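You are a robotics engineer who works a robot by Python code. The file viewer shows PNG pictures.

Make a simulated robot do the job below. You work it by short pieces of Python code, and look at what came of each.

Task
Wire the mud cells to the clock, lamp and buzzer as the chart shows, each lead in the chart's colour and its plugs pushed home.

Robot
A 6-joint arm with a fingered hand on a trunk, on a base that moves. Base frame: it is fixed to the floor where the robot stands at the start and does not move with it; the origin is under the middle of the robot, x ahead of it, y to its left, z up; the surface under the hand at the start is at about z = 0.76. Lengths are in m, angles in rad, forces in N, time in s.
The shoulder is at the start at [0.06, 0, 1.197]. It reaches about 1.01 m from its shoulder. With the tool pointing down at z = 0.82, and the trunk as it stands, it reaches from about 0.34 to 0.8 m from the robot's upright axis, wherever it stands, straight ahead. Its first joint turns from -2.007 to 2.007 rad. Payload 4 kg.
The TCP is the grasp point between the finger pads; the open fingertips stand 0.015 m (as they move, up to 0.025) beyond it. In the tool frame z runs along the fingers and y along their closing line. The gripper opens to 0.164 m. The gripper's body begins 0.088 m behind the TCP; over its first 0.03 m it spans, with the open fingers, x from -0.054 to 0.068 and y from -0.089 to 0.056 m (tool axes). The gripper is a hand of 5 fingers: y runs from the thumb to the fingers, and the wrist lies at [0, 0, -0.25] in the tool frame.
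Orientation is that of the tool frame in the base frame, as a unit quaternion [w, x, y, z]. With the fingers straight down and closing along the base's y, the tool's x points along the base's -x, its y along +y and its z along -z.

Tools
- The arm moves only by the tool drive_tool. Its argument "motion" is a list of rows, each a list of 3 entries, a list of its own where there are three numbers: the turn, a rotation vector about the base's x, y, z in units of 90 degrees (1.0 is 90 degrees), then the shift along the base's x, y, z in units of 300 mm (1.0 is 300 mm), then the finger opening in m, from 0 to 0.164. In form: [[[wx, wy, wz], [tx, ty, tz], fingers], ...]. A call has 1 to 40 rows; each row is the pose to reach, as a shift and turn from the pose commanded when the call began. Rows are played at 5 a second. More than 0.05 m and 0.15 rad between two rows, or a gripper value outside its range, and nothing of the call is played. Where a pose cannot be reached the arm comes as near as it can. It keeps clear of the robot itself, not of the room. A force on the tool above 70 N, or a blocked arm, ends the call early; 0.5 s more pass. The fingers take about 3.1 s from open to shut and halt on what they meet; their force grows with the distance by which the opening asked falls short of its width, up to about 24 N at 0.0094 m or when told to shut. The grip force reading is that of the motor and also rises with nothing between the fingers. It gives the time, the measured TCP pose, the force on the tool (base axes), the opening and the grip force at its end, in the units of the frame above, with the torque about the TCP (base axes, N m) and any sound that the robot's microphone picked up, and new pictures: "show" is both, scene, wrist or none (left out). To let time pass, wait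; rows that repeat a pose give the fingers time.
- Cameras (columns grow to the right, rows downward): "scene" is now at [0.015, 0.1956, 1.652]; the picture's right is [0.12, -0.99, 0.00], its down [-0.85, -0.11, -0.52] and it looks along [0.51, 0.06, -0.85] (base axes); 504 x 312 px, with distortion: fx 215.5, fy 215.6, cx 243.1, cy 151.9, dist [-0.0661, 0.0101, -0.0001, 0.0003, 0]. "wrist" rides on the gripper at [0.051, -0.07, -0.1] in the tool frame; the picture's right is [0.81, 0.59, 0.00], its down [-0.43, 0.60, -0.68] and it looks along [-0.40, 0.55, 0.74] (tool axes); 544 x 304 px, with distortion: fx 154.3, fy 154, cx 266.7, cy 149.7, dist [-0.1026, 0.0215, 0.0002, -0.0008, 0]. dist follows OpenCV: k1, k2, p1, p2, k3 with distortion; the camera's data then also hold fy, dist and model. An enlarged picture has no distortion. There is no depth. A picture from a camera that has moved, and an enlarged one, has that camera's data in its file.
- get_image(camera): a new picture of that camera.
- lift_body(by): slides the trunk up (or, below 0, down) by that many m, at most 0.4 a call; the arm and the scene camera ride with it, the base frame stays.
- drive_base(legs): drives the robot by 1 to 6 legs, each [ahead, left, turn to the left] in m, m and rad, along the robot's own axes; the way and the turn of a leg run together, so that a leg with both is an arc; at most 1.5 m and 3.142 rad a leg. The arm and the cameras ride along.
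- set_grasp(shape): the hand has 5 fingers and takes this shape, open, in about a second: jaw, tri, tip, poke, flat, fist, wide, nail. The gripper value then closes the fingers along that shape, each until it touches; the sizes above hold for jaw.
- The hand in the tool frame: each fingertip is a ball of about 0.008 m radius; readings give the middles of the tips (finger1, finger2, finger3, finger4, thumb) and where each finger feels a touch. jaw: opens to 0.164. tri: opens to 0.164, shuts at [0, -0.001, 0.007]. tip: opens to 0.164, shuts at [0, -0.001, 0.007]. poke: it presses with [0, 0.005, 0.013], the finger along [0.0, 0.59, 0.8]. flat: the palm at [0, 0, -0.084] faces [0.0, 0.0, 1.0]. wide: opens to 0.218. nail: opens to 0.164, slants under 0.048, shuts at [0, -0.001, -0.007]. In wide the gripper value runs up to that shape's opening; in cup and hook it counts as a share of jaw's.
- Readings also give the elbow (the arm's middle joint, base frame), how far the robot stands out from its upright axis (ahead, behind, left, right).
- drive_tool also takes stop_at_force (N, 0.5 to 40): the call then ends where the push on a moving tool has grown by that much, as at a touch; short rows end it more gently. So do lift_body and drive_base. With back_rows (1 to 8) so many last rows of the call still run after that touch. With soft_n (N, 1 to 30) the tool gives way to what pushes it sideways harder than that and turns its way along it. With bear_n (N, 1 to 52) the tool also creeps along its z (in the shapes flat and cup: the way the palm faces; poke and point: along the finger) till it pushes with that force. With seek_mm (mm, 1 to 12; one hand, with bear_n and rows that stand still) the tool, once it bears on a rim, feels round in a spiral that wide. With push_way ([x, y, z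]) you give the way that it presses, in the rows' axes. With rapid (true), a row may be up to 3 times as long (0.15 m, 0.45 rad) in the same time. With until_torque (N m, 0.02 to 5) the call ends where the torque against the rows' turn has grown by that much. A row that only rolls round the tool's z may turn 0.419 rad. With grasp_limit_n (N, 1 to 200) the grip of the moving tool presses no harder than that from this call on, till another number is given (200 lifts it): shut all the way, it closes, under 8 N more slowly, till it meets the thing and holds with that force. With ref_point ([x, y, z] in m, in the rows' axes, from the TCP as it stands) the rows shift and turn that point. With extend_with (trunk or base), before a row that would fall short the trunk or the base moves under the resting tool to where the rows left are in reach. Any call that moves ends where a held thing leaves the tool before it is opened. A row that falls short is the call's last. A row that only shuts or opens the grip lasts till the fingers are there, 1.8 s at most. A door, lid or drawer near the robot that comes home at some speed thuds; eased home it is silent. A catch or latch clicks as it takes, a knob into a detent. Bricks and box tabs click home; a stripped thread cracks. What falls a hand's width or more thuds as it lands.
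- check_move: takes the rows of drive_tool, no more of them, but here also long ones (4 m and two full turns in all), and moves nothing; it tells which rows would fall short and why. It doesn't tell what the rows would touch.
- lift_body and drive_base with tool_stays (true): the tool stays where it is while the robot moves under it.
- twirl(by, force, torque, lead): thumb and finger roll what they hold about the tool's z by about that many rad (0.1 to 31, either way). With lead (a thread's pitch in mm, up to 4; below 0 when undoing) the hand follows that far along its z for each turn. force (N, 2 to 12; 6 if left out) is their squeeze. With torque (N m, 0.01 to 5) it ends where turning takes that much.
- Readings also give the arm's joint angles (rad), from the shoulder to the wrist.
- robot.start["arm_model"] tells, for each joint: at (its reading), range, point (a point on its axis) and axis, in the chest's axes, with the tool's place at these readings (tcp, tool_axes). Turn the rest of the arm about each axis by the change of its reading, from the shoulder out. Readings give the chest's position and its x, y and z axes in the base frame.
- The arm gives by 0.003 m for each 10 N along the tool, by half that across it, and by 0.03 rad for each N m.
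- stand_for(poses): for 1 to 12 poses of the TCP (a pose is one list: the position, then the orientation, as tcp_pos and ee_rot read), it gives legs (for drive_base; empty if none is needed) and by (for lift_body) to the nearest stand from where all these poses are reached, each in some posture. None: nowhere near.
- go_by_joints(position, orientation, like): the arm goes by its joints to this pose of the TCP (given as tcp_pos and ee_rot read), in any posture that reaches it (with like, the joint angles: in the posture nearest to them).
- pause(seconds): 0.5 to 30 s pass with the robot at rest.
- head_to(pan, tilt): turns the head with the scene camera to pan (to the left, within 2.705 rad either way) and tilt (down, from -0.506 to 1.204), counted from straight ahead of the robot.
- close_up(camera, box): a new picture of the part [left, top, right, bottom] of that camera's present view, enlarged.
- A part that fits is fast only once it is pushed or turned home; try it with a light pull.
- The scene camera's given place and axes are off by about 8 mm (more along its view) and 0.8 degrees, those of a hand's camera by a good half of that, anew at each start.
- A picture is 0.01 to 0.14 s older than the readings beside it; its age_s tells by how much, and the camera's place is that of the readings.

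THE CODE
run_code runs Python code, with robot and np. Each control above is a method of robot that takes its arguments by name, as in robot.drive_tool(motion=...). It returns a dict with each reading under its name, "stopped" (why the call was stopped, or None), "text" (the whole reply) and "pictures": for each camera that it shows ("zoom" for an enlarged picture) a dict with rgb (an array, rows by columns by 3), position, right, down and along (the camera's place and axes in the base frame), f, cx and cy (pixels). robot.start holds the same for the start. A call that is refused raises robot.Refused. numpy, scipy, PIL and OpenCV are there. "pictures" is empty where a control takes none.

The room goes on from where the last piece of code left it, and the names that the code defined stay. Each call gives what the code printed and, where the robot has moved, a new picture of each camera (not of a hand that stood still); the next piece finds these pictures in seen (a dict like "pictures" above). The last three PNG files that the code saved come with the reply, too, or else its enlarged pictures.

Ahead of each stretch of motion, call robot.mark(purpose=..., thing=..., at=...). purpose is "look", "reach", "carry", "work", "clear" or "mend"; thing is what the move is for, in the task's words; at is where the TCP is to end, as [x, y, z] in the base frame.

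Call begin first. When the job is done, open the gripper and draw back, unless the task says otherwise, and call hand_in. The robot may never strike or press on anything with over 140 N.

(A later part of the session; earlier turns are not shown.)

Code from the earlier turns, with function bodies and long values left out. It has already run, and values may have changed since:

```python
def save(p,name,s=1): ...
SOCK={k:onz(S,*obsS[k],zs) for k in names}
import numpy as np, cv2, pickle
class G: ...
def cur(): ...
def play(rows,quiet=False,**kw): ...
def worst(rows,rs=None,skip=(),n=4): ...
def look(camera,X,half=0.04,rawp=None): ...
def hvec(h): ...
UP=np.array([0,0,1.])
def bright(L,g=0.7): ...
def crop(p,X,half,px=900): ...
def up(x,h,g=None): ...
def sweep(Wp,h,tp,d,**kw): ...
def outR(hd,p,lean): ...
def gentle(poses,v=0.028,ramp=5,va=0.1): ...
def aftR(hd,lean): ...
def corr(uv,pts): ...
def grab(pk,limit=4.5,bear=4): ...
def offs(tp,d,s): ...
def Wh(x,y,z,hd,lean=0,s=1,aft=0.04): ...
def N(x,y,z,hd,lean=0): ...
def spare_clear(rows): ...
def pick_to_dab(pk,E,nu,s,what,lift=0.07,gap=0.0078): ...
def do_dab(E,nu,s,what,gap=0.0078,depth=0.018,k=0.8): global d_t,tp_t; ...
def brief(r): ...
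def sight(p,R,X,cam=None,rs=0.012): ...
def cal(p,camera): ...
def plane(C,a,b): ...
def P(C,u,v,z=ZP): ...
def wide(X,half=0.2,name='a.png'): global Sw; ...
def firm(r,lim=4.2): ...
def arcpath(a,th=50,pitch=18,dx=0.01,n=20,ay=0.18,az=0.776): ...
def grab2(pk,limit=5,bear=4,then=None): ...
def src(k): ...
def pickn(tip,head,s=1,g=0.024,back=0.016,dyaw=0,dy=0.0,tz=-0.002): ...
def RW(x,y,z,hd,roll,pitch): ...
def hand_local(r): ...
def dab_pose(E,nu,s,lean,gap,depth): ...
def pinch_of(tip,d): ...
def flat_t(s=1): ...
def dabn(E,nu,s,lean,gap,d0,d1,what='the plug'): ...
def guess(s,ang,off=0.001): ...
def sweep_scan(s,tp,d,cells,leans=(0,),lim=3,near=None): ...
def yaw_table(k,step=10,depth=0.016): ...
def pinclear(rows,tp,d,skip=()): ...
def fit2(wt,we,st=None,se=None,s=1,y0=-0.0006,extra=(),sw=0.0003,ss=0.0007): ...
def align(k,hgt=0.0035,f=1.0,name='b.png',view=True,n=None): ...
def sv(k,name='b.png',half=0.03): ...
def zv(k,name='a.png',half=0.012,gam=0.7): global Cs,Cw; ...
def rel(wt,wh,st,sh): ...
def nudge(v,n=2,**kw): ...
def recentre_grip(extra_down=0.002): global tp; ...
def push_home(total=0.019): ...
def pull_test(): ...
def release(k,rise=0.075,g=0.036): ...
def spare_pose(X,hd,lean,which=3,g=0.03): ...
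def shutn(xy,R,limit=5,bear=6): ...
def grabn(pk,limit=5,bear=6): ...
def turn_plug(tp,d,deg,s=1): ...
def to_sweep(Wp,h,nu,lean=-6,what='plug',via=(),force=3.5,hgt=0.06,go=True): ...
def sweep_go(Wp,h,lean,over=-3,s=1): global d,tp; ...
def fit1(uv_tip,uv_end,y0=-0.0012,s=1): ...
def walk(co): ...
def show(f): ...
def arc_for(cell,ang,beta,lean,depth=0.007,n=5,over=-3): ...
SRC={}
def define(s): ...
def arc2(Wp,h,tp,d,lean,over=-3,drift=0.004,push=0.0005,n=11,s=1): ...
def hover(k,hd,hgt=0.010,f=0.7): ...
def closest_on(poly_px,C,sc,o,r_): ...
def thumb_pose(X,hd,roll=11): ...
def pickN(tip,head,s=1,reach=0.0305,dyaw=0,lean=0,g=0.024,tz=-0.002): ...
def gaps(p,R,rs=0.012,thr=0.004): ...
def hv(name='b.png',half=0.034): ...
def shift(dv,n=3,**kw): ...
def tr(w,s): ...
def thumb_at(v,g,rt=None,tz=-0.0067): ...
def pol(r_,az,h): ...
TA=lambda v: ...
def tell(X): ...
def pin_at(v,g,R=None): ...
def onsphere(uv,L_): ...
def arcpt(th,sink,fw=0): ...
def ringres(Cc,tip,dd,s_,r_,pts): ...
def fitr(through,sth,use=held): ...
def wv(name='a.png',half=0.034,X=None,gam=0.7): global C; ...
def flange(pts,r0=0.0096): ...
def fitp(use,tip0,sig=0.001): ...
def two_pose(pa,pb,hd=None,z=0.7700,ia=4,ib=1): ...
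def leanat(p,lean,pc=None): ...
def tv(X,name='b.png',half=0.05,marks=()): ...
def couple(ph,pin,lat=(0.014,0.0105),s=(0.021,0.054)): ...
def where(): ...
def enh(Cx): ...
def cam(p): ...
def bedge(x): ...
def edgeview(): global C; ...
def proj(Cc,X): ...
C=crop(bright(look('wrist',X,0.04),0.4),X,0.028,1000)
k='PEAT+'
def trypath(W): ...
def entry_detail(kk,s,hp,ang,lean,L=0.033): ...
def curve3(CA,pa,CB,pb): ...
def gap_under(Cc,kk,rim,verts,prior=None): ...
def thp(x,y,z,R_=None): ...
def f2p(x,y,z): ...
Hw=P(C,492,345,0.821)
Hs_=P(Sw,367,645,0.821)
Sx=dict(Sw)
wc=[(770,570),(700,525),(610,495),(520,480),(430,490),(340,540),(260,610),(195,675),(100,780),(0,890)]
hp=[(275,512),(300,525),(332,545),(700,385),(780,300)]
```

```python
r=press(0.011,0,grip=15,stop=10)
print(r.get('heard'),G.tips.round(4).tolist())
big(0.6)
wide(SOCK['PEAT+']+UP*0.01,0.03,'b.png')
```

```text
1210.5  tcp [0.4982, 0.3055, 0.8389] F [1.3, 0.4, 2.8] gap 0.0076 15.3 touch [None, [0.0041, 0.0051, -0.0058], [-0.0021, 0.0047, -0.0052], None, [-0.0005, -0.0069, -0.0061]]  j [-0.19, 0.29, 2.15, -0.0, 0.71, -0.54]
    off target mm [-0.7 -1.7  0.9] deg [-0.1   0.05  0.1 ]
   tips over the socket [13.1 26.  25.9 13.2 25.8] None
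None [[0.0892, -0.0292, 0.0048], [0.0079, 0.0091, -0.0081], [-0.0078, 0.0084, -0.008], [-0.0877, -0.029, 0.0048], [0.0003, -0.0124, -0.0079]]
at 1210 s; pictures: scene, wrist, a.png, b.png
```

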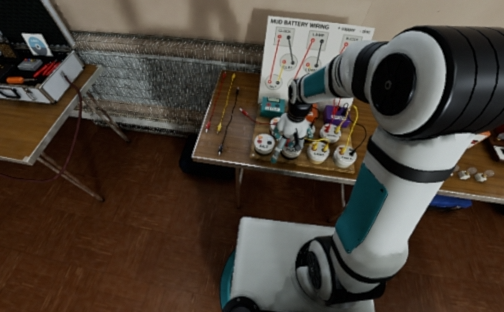

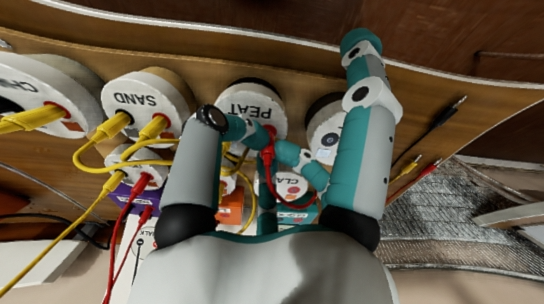

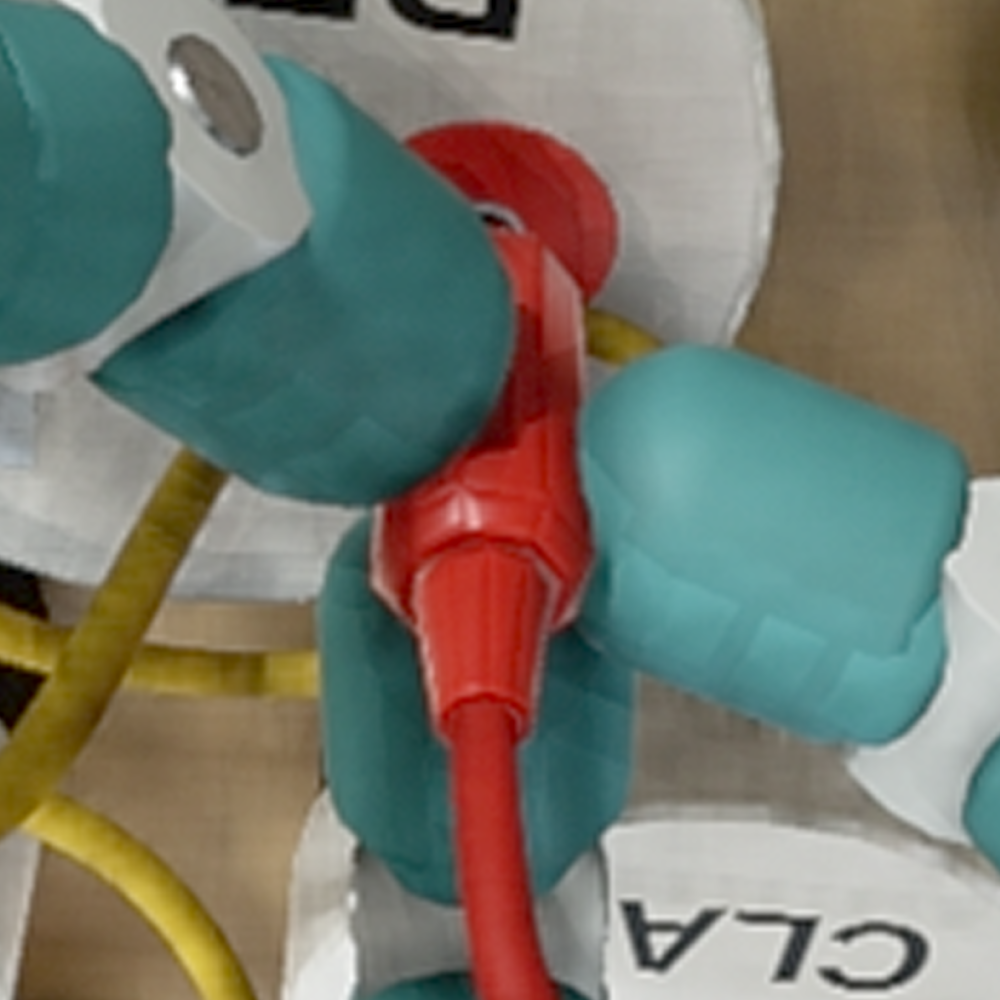

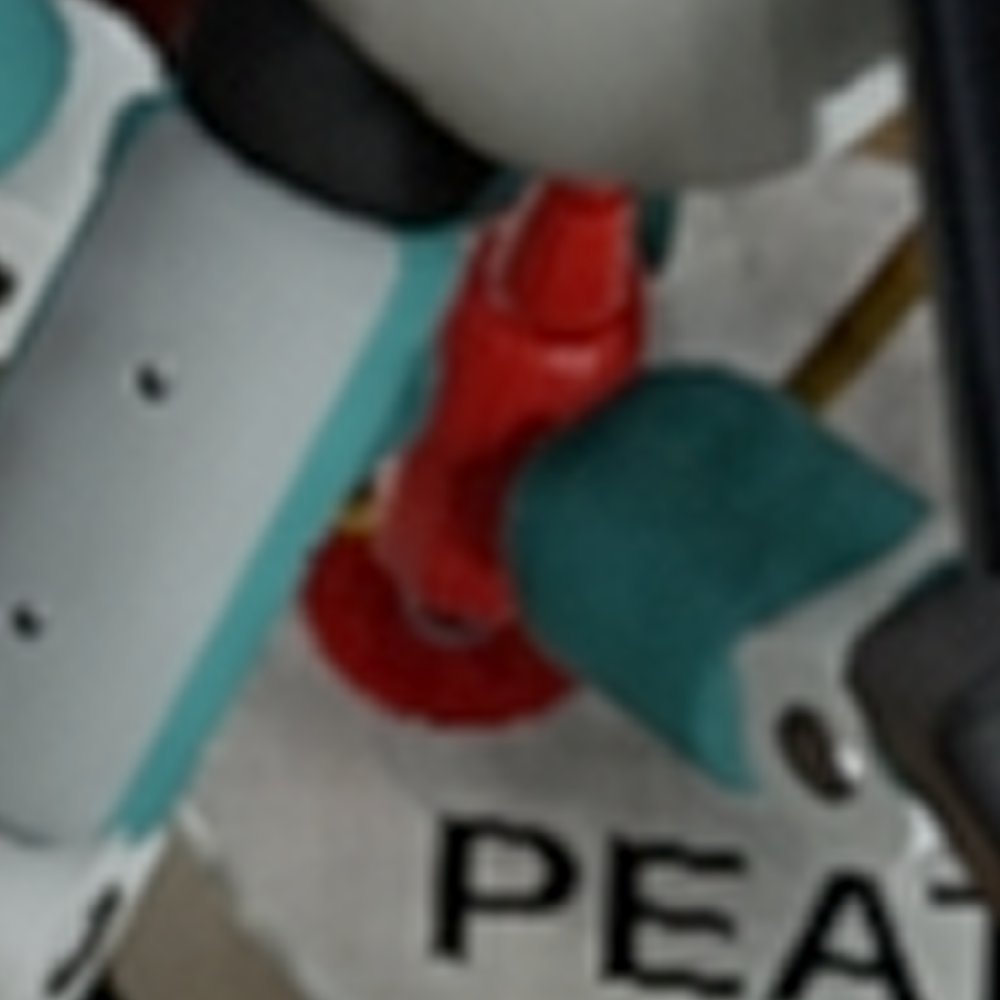

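```python
r=press(0.0125,0,grip=20,stop=16)
print(r.get('heard'),G.tips.round(4).tolist())
big(0.6)
wide(SOCK['PEAT+']+UP*0.01,0.03,'b.png')
```

```text
1212.8 STOP stopped in row 8: the force on the tool changed by as much as was aske tcp [0.5009, 0.3072, 0.8348] F [-1.1, 0.4, 4.0] gap 0.0085 19.7 touch [None, [0.0039, 0.005, -0.0048], [-0.0021, 0.0046, -0.0056], None, [0.0003, -0.0063, -0.0051]]  j [-0.19, 0.3, 2.15, -0.0, 0.69, -0.54]
    off target mm [ 2.  -0.   9.3] deg [-0.14 -0.31 -0.16]
   tips over the socket [ 8.4 21.9 21.6  9.  21.7] None
None [[0.0892, -0.0292, 0.0048], [0.0079, 0.0091, -0.0081], [-0.0056, 0.0093, -0.0077], [-0.0895, -0.0295, 0.0052], [0.0003, -0.0124, -0.0079]]
at 1213 s; pictures: scene, wrist, a.png, b.png
```

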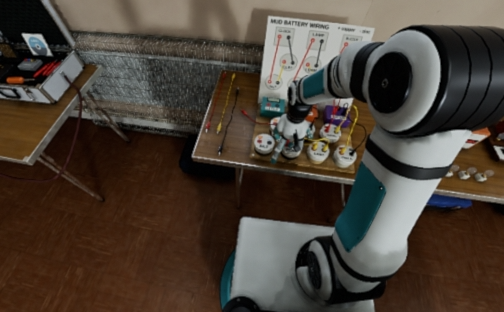

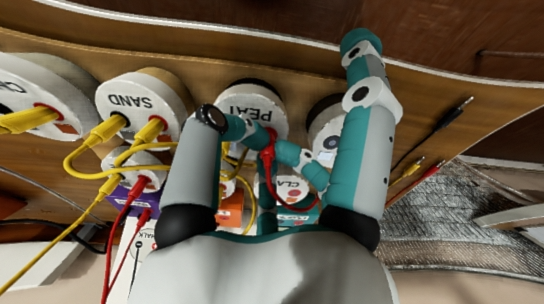

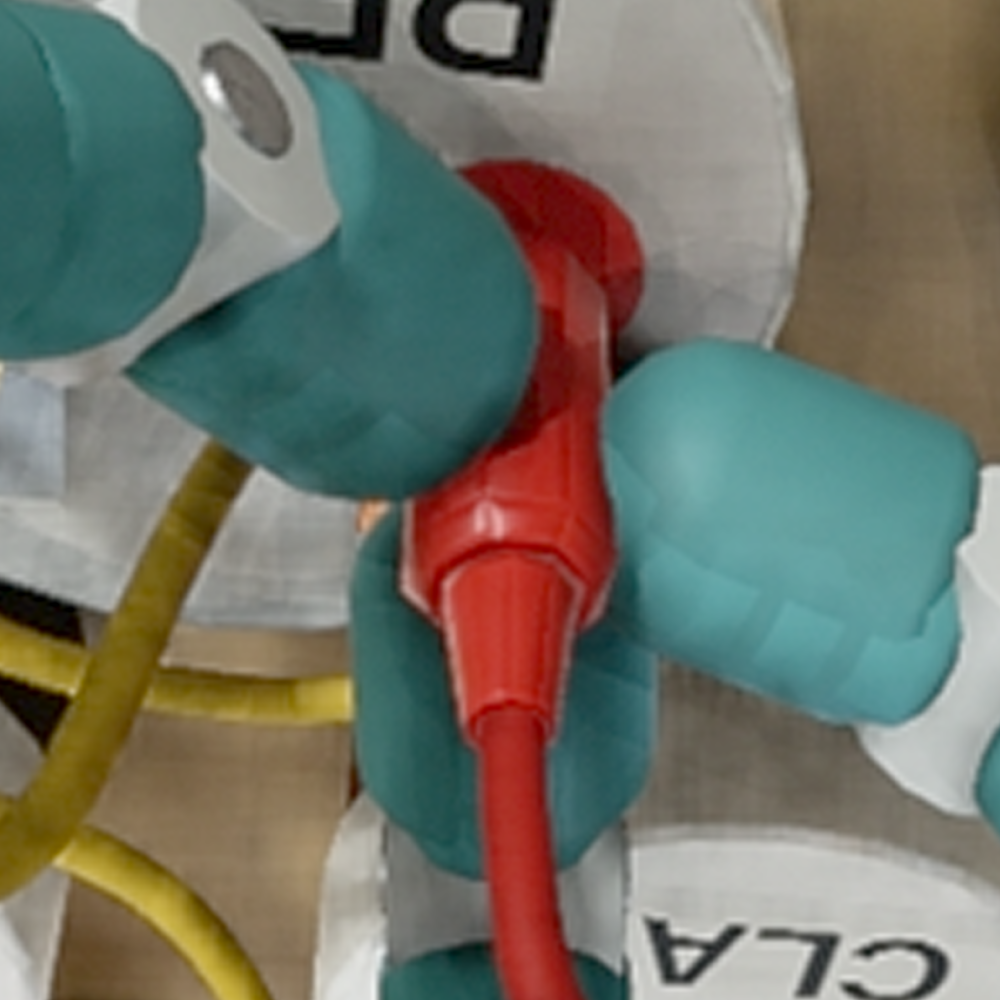

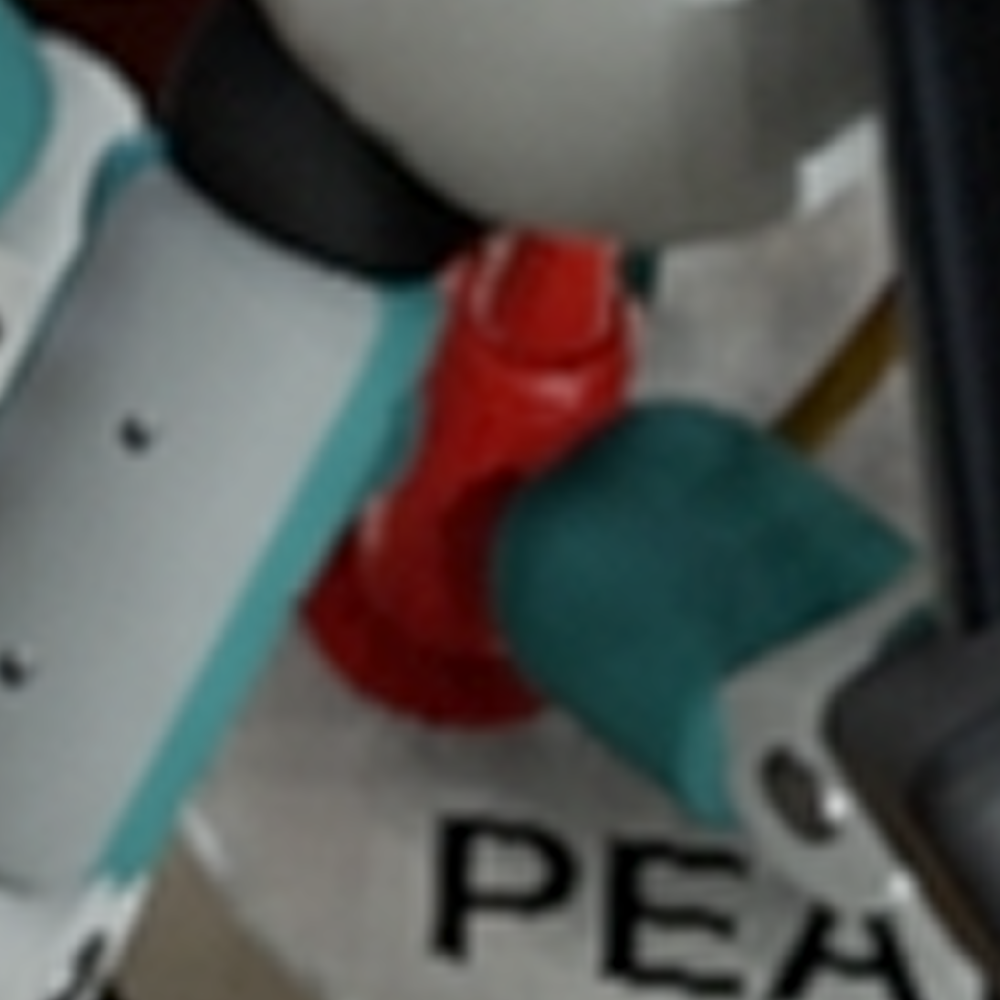

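```python
for n in ['gap_under','curve3','look','crop','bright','zv']:
    try: show(globals()[n])
    except Exception as ex: print(n,ex)
X=SOCK[k]+G.ow+UP*0.004
C=crop(bright(look('wrist',X,0.04),0.4),X,0.022,1000);save(C['rgb'],'a.png')
Sw=crop(bright(look('scene',X,0.03),0.45),X,0.022,1000);save(Sw['rgb'],'b.png')
X2=SOCK[k]+UP*0.03+np.array([0.02,-0.02,0])
Cw2=crop(bright(look('wrist',X2,0.1),0.6),X2,0.08,1000);save(Cw2['rgb'],'c.png')
```

```text
def gap_under (Cc, kk, rim, verts, prior=None) : L52: for []; p_=it; append 0.821; append P(*[Cc]+p_,**)[:2]; >L52; L96: p_=rim; Q=?(np.array); if_not_none prior>L144; >L146; L144: L146: c0=prior; MAKE_FUNCTION; SET_FUNCTION_ATTRIBUTE; so=(Q,c0,prior)(<code>,c0,x_scale=0.001); print(kk,'hole',((so.x-SOCK[kk][:2])*1000).round(1),(so.fun*1000).round(2)); L352: for (0, 1, 2, 3, 4); h_=it; L384: for []; v_=it; append (0.821+(h_/1000)); append round((float(np.linalg.norm((P(*[Cc]+v_,**)[:2]-so.x)))*1000),2); >L384; L568: v_=verts; ~(print,'   h',h_); >L352; L590: least_squares; return (so.x-SOCK[kk][:2]); SOCK[kk][:2]; p_=?

def curve3 (CA, pa, CB, pb) : pb=np.array(pb,float); t=np.linspace(0,(len(pb)-1),200); B=np.c_[(np.interp(t,range(len(pb)),pb[(slice(None,None),0)]),np.interp(t,range(len(pb)),pb[(slice(None,None),1)]))]; o=[]; L358: for pa; q_=it; L378: for []; b_=it; append tri([ray(*[CA]+q_,**),ray(*[CB]+b_,**)]); >L378; L454: res_=B; b_=~; L516: for []; x=it; append abs(x[1][0]); >L516; L560: x=res_; i=?(int(np.argmin)); o.append((res_[i][0].round(3).tolist(),round((float(res_[i][1][0])*1000),1))); >L358; L756: return o; b_=?

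def look (camera, X, half=0.04, rawp=None) : if_true rawp>L50; rawp; L50: p=cal(raw(camera),camera); U=rawpx(p,X); uv=U0; z=U1; U=uv[0]; u=U0; v=U1; U=p['rgb'].shape[:2]; H=U0; W=U1; hh=np.clip(((half/z[0])*p['f']),(H/12),((H/2)-1)); hw=((hh*W)/H); u=np.clip(u,hw,(W-hw)); v=np.clip(v,hh,(H-hh)); n=zoom([(u-hw),(v-hh),(u+hw),(v+hh)],camera); o=cal(n,camera); o['nom']=cam(n); return o

def crop (p, X, half, px=900) : c=proj(p,X); k=((half/((np.asarray(X)-p['position'])@p['along']))*p['f']); s=((px/2)/k); M=np.array([[s,0,((px/2)-(s*c[0]))],[0,s,((px/2)-(s*c[1]))]]); o=dict(p); o['rgb']=cv2.warpAffine(p['rgb'],M,(px,px),flags=cv2.INTER_CUBIC); o['f']=(p['f']*s); o['cx']=((s*p['cx'])+M[(0, 2)]); o['cy']=((s*p['cy'])+M[(1, 2)]); o.pop('nom',None); return o

def bright (L, g=0.7) : L['rgb']=(255*((L['rgb']/255.0)**g)).astype(np.uint8); return L

def zv (k, name='a.png', half=0.012, gam=0.7) : X=((SOCK[k]+G.ow)+(UP*0.004)); pair_view(X,name,half=half); save(np.hstack([bright(Cw,gam)['rgb'],bright(Cs,gam)['rgb']]),name); return
at 1213 s; pictures: a.png, b.png, c.png
```

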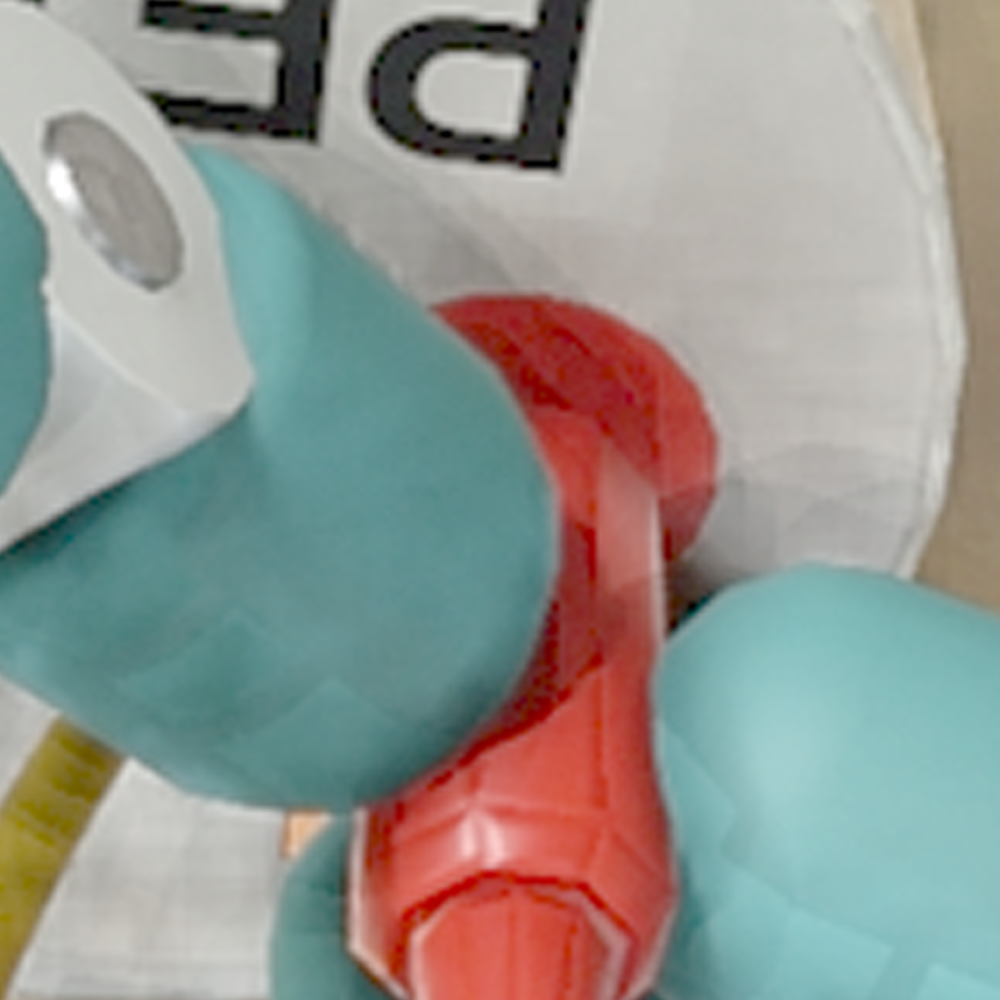

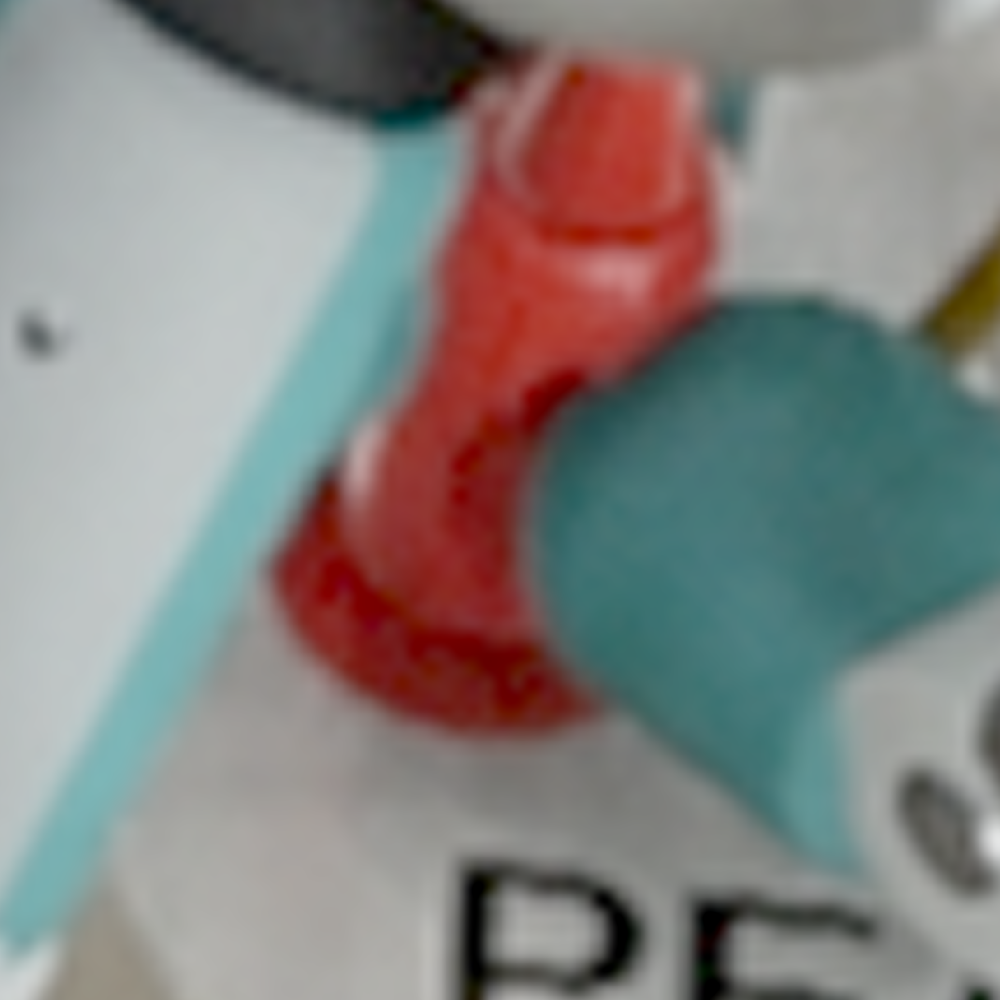

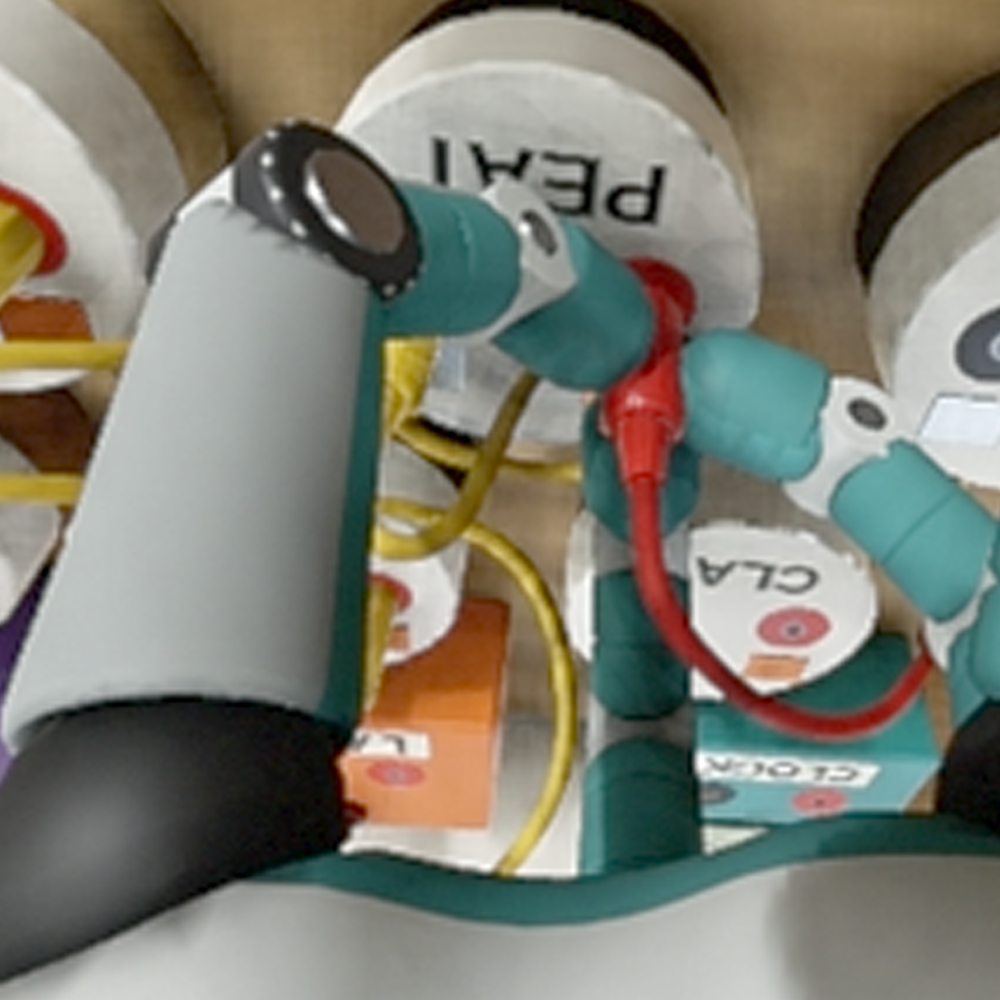

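```python
gap_under(C,k,[(440,306),(490,295),(550,297),(610,314),(660,347),(700,395),(718,445),(713,500),(690,541)],[(530,404),(572,410),(607,435),(650,487)])
gap_under(Sw,k,[(274,575),(295,630),(345,680),(410,718),(490,735),(560,728),(600,712)],[(342,520),(375,585),(430,622),(500,636),(540,632)])
X=SOCK[k]+G.ow+UP*0.003
C2=crop(look('wrist',X,0.02),X,0.012,1000)
im=C2['rgb'].astype(float);ch=im[...,0];lo,hi=np.percentile(ch,[2,70]);save(np.clip((im[...,[0,0,0]]-40)/(170-40)*255,0,255).astype(np.uint8),'a.png')
```

```text
PEAT+ hole [1.2 1.2] [-0.05  0.03  0.03  0.03 -0.06 -0.04  0.05  0.06 -0.07  0.    0.  ]
   h 0 [3.6, 4.16, 4.64, 6.38]
   h 1 [4.3, 4.73, 4.94, 6.24]
   h 2 [5.01, 5.33, 5.33, 6.19]
   h 3 [5.73, 5.96, 5.79, 6.24]
   h 4 [6.44, 6.61, 6.3, 6.38]
PEAT+ hole [-0.3  0.8] [-0.07  0.07 -0.05  0.03  0.04  0.01 -0.07 -0.    0.  ]
   h 0 [6.2, 4.98, 4.24, 4.14, 4.5]
   h 1 [6.26, 5.44, 4.92, 4.78, 4.98]
   h 2 [6.39, 5.94, 5.61, 5.44, 5.5]
   h 3 [6.6, 6.49, 6.3, 6.1, 6.06]
   h 4 [6.87, 7.06, 6.99, 6.78, 6.65]
at 1213 s; pictures: a.png
```

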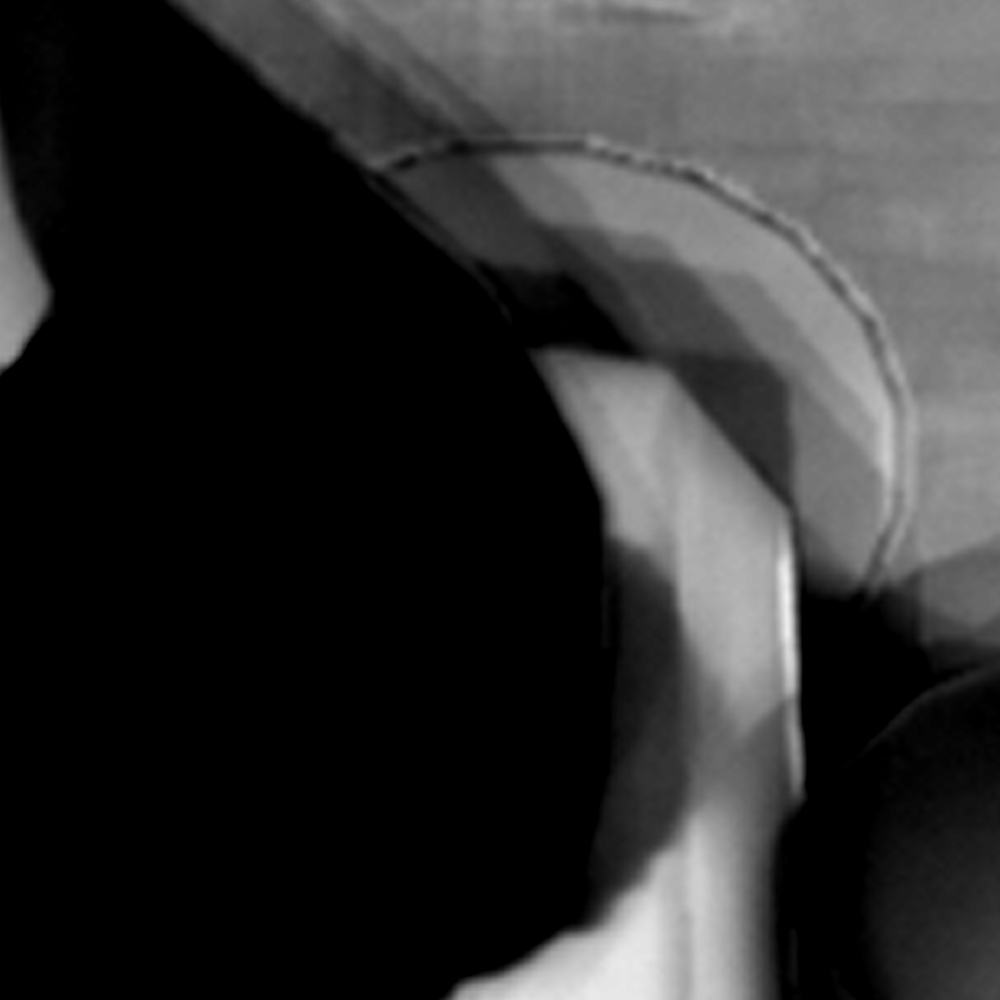

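```python
a=cur();print(a[0],G.p)
robot.mark(purpose='mend',thing='free the yellow cord from under the plug in PEAT+',at=[float(v) for v in a[0]+UP*0.017])
r=play([up(a,h) for h in (0.003,0.007,0.011,0.015,0.017,0.017)],grasp_limit_n=12)
print(r.get('heard'))
X=SOCK[k]+G.ow+UP*0.008+np.array([0.008,0,0])
C=crop(bright(look('wrist',X,0.05),0.55),X,0.035,1000);save(C['rgb'],'a.png')
Sw=crop(bright(look('scene',X,0.04),0.6),X,0.035,1000);save(Sw['rgb'],'b.png')
```

```text
[0.5009 0.3072 0.8348] [0.5009 0.3072 0.8348]
1214.1  tcp [0.5016, 0.3062, 0.8483] F [0.6, -1.0, -0.1] gap 0.0072 8.5 touch [None, [0.0036, 0.0047, -0.0066], [-0.0024, 0.0041, -0.0074], None, [0.0004, -0.0072, -0.007]]  j [-0.19, 0.27, 2.14, -0.0, 0.73, -0.54]
    off target mm [ 0.7 -1.  -3.5] deg [0. 0. 0.]
None
at 1214 s; pictures: scene, wrist, a.png, b.png
```

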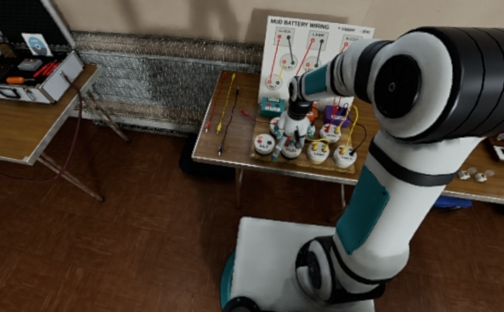

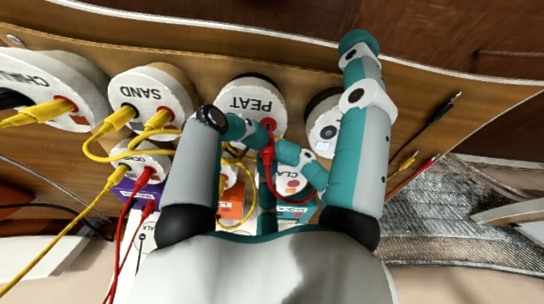

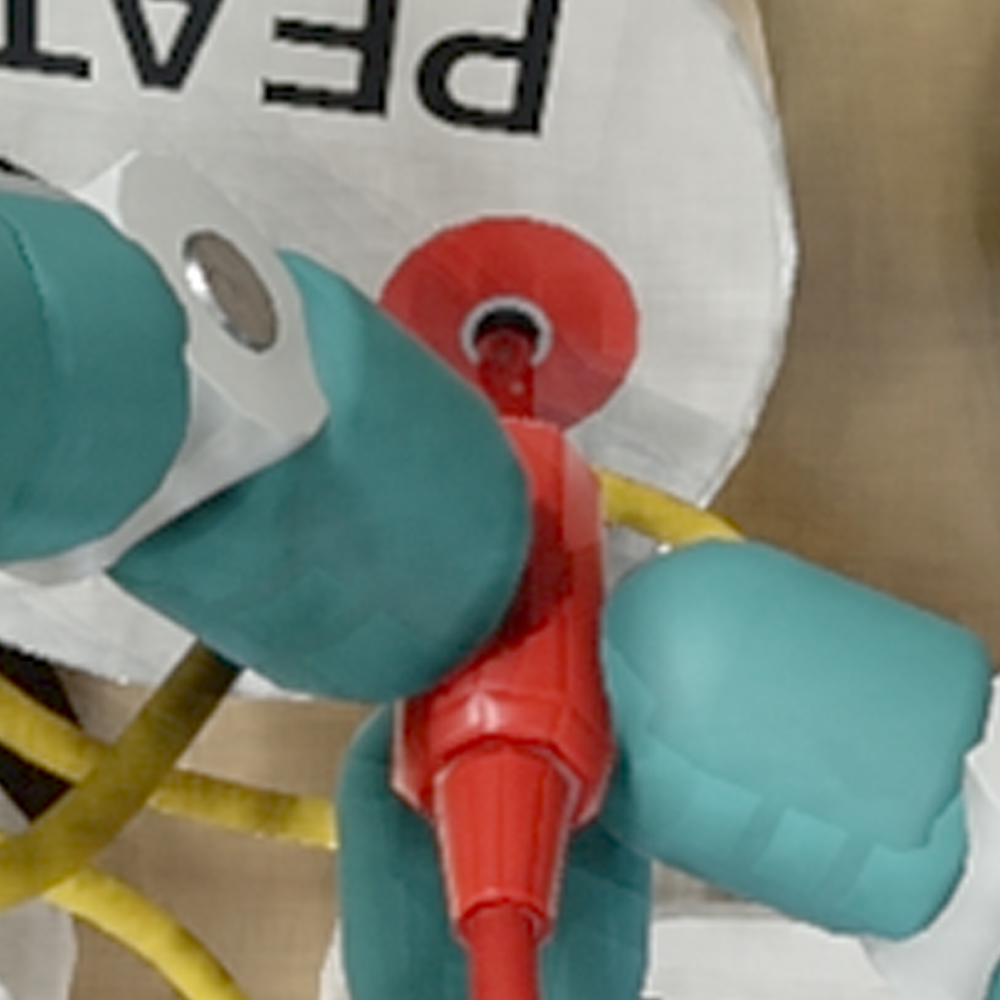

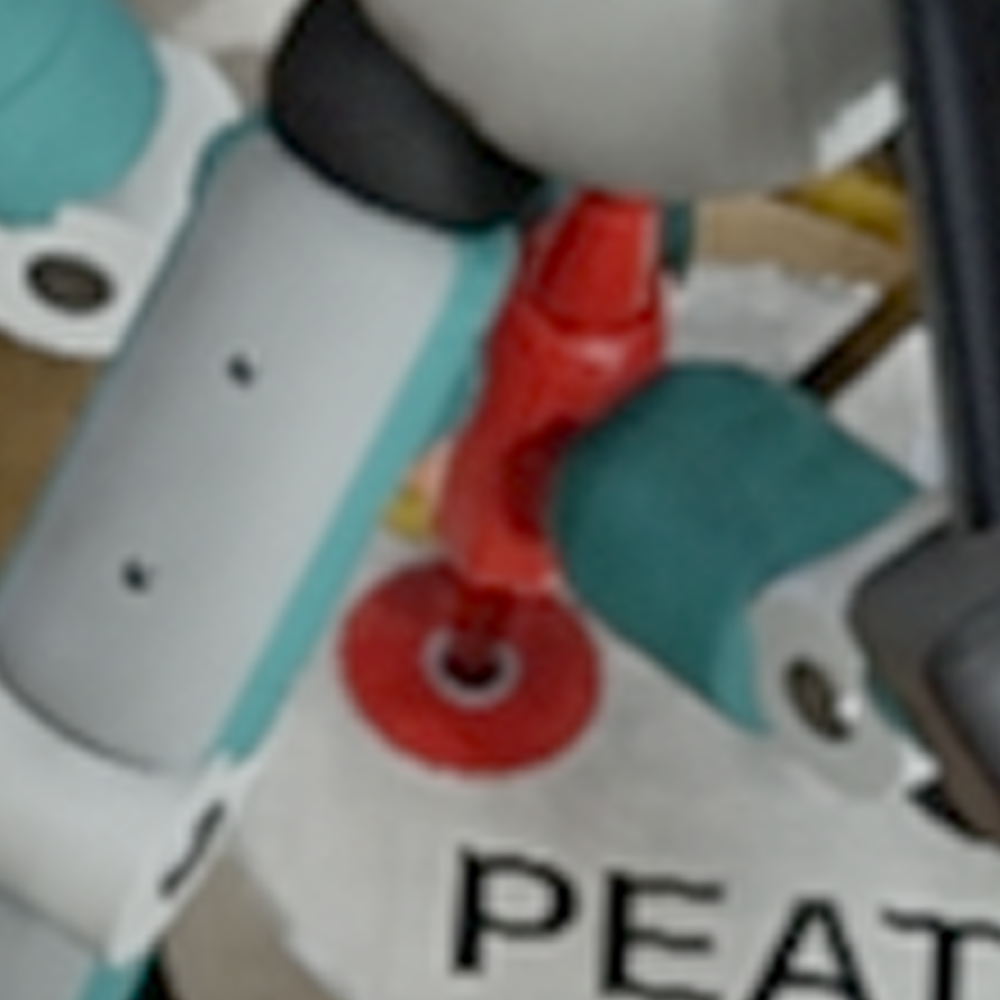

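```python
for q in [(610,490),(670,510),(725,530)]:
    print([((P(C,*q,0.821+z/1000)-P(C,505,335,0.821))*1000).round(1).tolist() for z in (0,4,8)])
for q in [(215,660),(150,745),(80,830)]:
    print([((P(C,*q,0.821+z/1000)-P(C,505,335,0.821))*1000).round(1).tolist() for z in (10,20,30,40)])
X=(SOCK['SILT+']+SOCK['SILT-'])/2
C3=crop(bright(look('wrist',X,0.06),0.8),X,0.05,1000);save(C3['rgb'],'c.png')
S3=crop(bright(look('scene',X,0.05),0.8),X,0.05,1000);save(S3['rgb'],'d.png')
```

```text
[[12.7, 9.1, 0.0], [9.7, 8.6, 4.0], [6.7, 8.1, 8.0]]
[[14.1, 13.8, 0.0], [11.1, 13.2, 4.0], [8.0, 12.5, 8.0]]
[[15.6, 18.3, 0.0], [12.5, 17.4, 4.0], [9.4, 16.6, 8.0]]
[[23.7, -19.0, 10.0], [14.7, -18.1, 20.0], [5.6, -17.3, 30.0], [-3.4, -16.4, 40.0]]
[[32.9, -23.8, 10.0], [23.1, -22.5, 20.0], [13.3, -21.3, 30.0], [3.6, -20.1, 40.0]]
[[42.8, -29.3, 10.0], [32.2, -27.6, 20.0], [21.6, -25.9, 30.0], [11.0, -24.3, 40.0]]
at 1214 s; pictures: c.png, d.png
```

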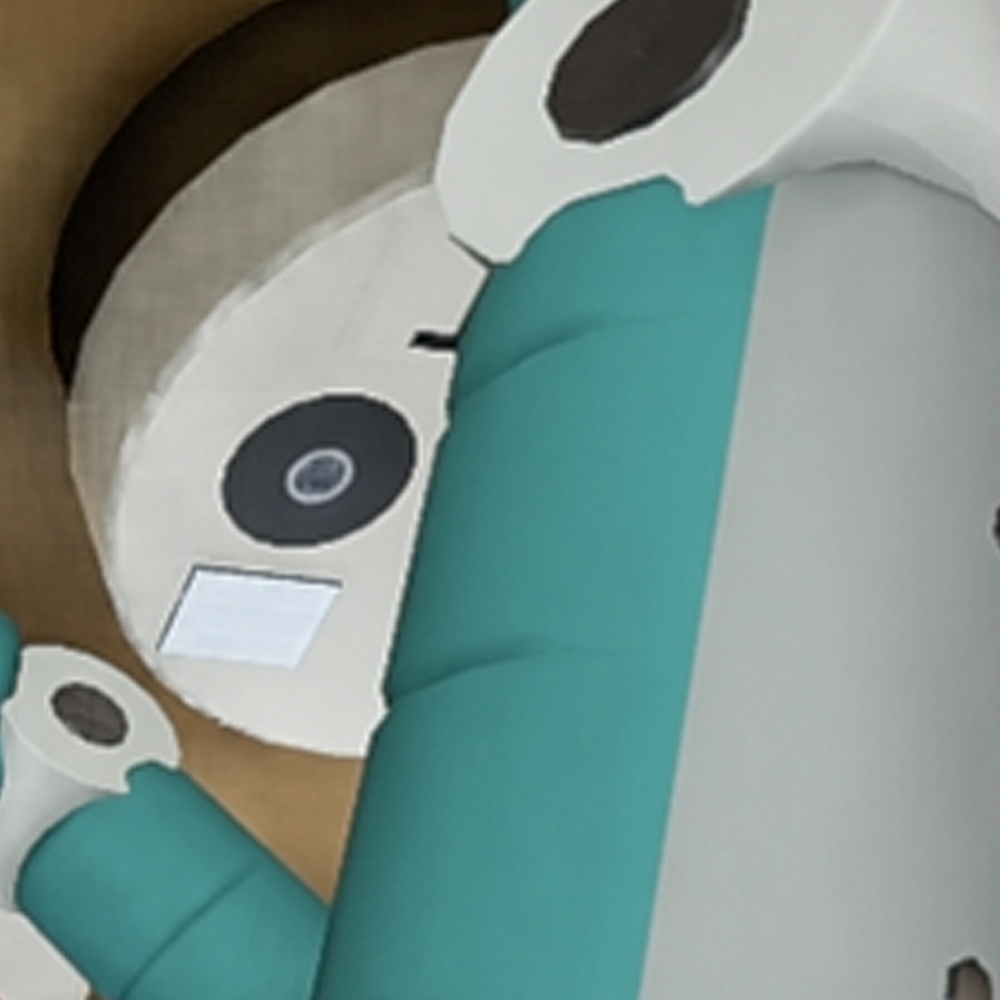

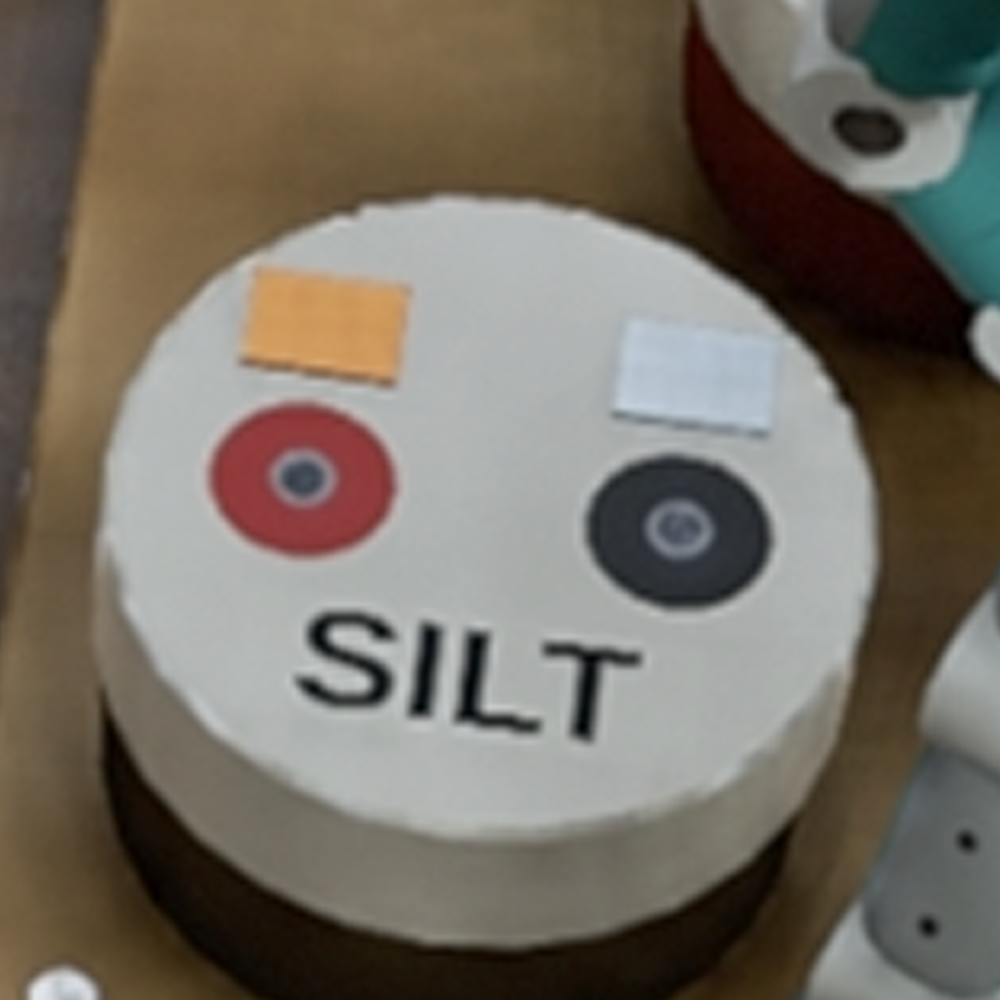

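```python
a0=cur();v=hvec(18)
rows=[(a0[0]+UP*0.0012,a0[1],0.0)]+[(a0[0]+UP*0.0012+v*s_,a0[1],0.0) for s_ in (0.003,0.007,0.011,0.015,0.019,0.023,0.027,0.029,0.029)]
G.spare='now';print(worst(rows,rs=0.012)[:4])
robot.mark(purpose='mend',thing='sweep the yellow cord off the PEAT lid',at=[float(v_) for v_ in rows[-1][0]])
r=play(rows,stop_at_force=3)
X=SOCK[k]+G.ow+UP*0.008+np.array([0.018,0,0])
C=crop(bright(look('wrist',X,0.06),0.55),X,0.045,1000);save(C['rgb'],'a.png')
Sw=crop(bright(look('scene',X,0.05),0.6),X,0.045,1000);save(Sw['rgb'],'b.png')
```

```text
[(6.6, 'plug PEAT-', 'fin4', 5), (8.9, 'plug LOAM-', 'spare3', 8), (18.3, 'plug LOAM+', 'spare3', 8), (25.4, 'LOAM', 'spare3', 3)]
1216.4  tcp [0.5281, 0.3155, 0.8511] F [-1.2, 0.3, -0.5] gap 0.0072 8.4 touch [None, [0.004, 0.005, -0.0084], [-0.0023, 0.0048, -0.0068], None, [-0.0002, -0.0075, -0.0071]]  j [-0.2, 0.33, 2.05, -0.0, 0.76, -0.53]
    off target mm [-0.4 -0.7 -1.9] deg [0. 0. 0.]
at 1217 s; pictures: scene, wrist, a.png, b.png
```

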